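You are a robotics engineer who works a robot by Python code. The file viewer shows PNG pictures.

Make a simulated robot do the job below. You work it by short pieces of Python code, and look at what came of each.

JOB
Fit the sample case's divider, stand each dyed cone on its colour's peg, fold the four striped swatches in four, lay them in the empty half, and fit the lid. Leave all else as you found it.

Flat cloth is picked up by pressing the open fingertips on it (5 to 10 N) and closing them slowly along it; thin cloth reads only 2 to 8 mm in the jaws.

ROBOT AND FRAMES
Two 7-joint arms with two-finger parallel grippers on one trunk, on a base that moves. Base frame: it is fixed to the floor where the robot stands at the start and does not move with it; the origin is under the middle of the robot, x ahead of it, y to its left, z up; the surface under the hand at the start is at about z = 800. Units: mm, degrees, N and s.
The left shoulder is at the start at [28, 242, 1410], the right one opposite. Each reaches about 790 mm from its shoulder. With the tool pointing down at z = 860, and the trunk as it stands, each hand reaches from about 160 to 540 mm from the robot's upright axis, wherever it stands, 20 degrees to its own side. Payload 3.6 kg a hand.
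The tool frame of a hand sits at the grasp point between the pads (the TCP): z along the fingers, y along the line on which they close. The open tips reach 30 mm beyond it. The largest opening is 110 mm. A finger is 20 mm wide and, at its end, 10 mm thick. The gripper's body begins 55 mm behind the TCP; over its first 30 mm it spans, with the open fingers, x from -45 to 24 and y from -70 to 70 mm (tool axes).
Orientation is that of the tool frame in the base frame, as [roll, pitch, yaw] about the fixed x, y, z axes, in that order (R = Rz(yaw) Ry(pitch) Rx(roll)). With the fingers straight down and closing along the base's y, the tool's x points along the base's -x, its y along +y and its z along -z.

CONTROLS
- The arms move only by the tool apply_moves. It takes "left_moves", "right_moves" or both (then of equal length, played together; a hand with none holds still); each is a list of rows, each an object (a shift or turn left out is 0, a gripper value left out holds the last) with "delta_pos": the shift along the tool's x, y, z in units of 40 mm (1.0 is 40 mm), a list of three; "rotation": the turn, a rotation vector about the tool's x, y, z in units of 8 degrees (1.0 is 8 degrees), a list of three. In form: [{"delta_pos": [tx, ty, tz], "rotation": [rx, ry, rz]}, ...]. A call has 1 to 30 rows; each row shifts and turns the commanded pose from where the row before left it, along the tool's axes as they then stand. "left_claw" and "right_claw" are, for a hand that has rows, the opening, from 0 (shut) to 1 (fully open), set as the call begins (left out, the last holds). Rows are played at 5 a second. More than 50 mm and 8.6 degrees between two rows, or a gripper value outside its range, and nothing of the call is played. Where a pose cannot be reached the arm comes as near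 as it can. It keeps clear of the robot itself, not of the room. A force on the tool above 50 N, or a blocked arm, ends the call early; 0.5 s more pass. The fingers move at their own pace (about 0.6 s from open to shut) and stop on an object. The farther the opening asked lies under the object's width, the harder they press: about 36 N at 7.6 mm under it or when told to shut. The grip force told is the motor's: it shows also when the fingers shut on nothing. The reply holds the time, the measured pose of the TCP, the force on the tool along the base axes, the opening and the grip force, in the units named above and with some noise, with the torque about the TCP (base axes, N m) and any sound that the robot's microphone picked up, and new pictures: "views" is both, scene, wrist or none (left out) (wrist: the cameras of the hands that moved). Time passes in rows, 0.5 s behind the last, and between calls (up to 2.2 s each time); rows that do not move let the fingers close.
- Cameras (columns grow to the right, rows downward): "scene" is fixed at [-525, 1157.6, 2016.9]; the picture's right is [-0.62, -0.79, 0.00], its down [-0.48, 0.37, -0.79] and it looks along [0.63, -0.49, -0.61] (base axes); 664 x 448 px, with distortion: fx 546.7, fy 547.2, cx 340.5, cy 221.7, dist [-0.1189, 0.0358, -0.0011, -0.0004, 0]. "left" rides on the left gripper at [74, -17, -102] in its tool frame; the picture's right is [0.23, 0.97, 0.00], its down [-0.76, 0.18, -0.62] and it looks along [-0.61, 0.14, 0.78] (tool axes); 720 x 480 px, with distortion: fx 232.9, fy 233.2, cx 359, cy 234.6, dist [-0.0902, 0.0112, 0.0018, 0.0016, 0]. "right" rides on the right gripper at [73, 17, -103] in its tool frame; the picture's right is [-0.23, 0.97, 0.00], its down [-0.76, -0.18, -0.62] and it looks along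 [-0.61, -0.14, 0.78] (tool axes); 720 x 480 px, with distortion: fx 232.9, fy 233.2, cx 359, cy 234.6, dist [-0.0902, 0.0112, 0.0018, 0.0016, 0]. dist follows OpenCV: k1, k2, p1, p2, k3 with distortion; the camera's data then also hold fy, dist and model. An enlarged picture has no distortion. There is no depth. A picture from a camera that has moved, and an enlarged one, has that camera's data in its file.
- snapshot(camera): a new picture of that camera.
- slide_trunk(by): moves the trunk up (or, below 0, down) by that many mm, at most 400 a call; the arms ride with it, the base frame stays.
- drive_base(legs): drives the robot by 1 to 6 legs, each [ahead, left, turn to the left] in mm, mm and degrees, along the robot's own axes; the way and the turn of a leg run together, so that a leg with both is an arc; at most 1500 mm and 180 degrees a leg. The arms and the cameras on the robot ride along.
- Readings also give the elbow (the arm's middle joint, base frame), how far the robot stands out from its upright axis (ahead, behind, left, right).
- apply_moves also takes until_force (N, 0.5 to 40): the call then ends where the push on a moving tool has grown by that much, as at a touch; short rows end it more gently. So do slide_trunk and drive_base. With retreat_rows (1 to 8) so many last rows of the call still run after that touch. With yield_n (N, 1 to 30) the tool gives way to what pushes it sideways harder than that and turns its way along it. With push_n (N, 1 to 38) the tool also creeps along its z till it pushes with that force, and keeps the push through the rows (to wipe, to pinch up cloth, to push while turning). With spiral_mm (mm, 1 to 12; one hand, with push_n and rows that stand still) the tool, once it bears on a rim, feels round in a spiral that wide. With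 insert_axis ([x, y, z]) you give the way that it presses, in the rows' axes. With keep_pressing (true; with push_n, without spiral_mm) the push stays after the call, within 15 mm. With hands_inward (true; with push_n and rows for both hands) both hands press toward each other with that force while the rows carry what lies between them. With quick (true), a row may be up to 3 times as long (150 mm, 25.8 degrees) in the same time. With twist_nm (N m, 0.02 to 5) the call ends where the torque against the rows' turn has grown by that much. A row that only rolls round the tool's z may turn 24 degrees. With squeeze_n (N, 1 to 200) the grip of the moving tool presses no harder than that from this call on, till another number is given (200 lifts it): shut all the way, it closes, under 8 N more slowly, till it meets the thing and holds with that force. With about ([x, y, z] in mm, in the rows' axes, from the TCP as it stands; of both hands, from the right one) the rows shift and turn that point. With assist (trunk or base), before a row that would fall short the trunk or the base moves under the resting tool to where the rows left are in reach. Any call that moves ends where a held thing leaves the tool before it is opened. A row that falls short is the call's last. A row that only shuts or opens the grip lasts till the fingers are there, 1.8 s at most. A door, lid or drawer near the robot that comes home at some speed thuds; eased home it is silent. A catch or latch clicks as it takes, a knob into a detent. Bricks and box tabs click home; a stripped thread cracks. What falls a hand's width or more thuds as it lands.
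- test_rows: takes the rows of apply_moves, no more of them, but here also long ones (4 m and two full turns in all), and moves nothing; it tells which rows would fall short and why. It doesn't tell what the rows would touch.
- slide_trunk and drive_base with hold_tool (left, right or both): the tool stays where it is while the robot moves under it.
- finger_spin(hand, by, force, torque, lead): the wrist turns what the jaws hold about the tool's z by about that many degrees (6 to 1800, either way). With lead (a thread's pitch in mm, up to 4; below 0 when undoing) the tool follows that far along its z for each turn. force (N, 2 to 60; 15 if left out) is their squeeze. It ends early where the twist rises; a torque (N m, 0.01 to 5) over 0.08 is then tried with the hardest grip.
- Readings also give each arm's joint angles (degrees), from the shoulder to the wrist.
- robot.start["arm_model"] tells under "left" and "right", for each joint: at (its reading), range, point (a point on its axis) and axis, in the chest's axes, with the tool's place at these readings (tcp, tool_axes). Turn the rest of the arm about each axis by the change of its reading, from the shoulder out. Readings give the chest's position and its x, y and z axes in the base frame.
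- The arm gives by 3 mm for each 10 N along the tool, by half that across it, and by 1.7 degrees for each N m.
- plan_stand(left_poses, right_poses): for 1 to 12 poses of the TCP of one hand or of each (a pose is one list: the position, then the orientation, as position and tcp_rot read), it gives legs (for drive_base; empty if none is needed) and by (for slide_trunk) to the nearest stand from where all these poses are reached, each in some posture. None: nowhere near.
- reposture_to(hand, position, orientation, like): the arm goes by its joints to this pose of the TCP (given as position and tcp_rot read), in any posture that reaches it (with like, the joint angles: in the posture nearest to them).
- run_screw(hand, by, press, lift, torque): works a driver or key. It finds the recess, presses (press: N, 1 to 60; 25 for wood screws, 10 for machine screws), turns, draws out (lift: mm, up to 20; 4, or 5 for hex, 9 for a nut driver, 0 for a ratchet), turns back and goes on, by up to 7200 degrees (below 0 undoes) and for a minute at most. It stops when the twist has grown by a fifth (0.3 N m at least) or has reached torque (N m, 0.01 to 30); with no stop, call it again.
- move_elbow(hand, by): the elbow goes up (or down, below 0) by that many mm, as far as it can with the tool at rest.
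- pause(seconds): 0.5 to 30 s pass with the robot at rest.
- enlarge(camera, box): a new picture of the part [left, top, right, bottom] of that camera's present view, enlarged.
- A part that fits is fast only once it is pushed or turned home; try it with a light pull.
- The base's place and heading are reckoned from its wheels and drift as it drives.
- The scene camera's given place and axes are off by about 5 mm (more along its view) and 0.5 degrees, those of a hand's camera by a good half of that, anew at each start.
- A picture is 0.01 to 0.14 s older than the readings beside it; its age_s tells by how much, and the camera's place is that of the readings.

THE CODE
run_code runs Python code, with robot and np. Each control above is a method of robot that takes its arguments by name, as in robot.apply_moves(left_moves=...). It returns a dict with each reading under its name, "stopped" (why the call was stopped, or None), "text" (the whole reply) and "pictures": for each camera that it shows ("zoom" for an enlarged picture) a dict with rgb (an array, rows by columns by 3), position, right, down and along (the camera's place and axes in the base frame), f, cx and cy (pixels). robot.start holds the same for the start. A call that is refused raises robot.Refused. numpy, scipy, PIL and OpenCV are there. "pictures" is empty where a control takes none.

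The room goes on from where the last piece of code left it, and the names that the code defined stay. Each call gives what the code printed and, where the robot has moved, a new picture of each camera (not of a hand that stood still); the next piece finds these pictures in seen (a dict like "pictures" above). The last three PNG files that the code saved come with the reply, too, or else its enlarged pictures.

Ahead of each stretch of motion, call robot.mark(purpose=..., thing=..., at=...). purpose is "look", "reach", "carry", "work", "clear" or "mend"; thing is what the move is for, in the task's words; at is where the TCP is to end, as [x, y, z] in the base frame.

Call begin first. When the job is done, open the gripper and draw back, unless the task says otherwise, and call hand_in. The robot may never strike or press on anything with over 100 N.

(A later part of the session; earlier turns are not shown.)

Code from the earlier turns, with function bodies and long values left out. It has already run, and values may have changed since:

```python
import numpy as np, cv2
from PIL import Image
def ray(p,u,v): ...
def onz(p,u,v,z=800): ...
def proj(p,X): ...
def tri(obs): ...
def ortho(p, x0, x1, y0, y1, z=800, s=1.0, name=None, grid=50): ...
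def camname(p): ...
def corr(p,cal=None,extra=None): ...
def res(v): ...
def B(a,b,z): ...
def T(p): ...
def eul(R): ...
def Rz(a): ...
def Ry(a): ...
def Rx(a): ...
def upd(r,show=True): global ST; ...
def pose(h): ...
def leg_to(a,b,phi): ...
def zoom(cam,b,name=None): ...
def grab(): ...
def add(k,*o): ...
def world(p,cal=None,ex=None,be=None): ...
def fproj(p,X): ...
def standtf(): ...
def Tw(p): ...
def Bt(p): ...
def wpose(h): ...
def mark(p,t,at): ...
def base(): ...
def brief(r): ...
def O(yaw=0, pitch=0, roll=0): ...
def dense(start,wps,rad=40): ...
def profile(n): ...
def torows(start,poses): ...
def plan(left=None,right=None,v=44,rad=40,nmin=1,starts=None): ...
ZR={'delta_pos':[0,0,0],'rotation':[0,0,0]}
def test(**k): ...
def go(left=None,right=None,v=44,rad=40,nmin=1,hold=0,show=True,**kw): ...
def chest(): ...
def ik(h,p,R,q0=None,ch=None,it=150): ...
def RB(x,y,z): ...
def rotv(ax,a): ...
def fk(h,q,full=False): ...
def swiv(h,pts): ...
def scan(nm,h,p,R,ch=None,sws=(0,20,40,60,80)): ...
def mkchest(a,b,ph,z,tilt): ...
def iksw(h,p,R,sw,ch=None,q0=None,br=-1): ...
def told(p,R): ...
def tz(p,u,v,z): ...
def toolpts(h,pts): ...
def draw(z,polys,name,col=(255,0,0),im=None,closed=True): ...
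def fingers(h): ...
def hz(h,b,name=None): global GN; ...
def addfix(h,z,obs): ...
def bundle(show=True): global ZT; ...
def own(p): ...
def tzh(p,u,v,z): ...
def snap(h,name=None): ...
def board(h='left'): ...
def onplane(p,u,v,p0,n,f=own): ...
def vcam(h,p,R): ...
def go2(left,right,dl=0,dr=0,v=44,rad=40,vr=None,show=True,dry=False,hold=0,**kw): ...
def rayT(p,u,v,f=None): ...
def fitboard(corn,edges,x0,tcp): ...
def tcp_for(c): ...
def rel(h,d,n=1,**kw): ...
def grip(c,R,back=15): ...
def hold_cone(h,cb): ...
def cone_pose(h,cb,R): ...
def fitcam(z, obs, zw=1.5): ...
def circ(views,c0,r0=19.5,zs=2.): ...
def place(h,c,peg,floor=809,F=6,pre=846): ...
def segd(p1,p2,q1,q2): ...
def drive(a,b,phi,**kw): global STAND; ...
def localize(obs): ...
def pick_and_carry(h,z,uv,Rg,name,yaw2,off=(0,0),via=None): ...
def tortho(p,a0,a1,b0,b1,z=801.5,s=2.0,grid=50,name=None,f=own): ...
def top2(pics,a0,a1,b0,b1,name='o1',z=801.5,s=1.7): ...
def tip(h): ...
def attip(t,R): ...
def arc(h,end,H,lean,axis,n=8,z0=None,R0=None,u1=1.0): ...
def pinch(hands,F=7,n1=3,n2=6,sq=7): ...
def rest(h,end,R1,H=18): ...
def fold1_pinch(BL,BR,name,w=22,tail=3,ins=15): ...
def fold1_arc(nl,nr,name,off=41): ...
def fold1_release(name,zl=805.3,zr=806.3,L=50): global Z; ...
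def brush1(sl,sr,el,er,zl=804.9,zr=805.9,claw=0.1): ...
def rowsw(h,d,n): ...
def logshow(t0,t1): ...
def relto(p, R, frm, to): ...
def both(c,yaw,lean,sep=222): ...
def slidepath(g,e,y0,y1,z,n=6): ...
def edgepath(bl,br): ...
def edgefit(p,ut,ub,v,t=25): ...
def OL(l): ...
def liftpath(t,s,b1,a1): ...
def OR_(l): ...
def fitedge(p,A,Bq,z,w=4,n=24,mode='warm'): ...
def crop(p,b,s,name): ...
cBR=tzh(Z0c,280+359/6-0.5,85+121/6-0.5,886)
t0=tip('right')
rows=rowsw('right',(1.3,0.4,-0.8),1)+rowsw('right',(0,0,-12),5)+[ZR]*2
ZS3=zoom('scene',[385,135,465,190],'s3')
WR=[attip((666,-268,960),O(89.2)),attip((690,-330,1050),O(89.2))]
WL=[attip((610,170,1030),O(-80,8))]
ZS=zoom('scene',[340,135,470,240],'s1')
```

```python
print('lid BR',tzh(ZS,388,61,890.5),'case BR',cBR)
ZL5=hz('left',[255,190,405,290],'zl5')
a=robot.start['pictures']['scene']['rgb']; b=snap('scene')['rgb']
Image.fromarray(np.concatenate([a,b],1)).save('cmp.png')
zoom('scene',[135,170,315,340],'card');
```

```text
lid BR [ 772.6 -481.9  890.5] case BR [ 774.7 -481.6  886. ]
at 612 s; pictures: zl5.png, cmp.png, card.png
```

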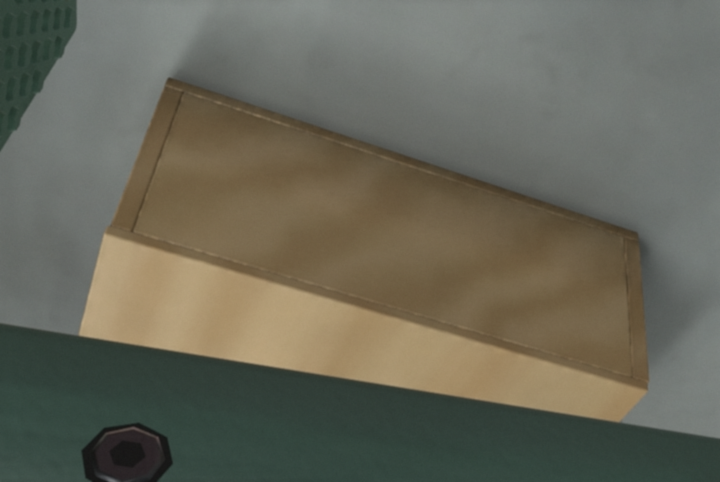

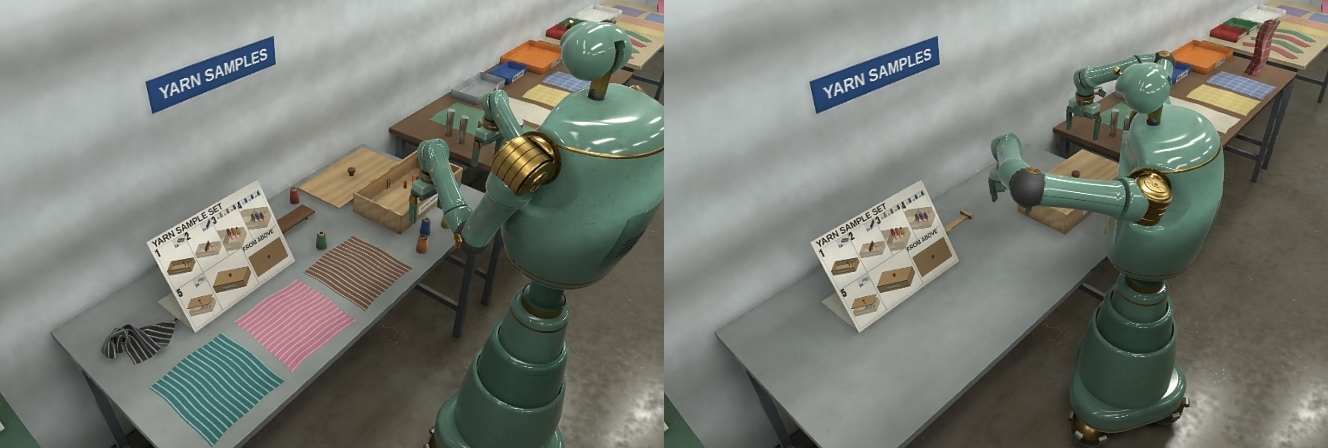

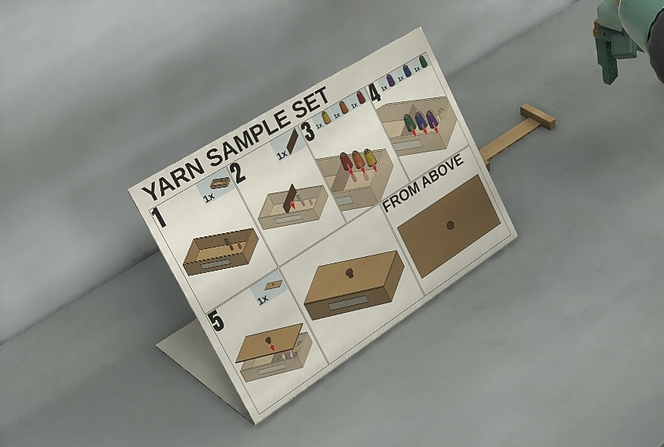

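Request:
hand_in()

```text
Handed in.
```

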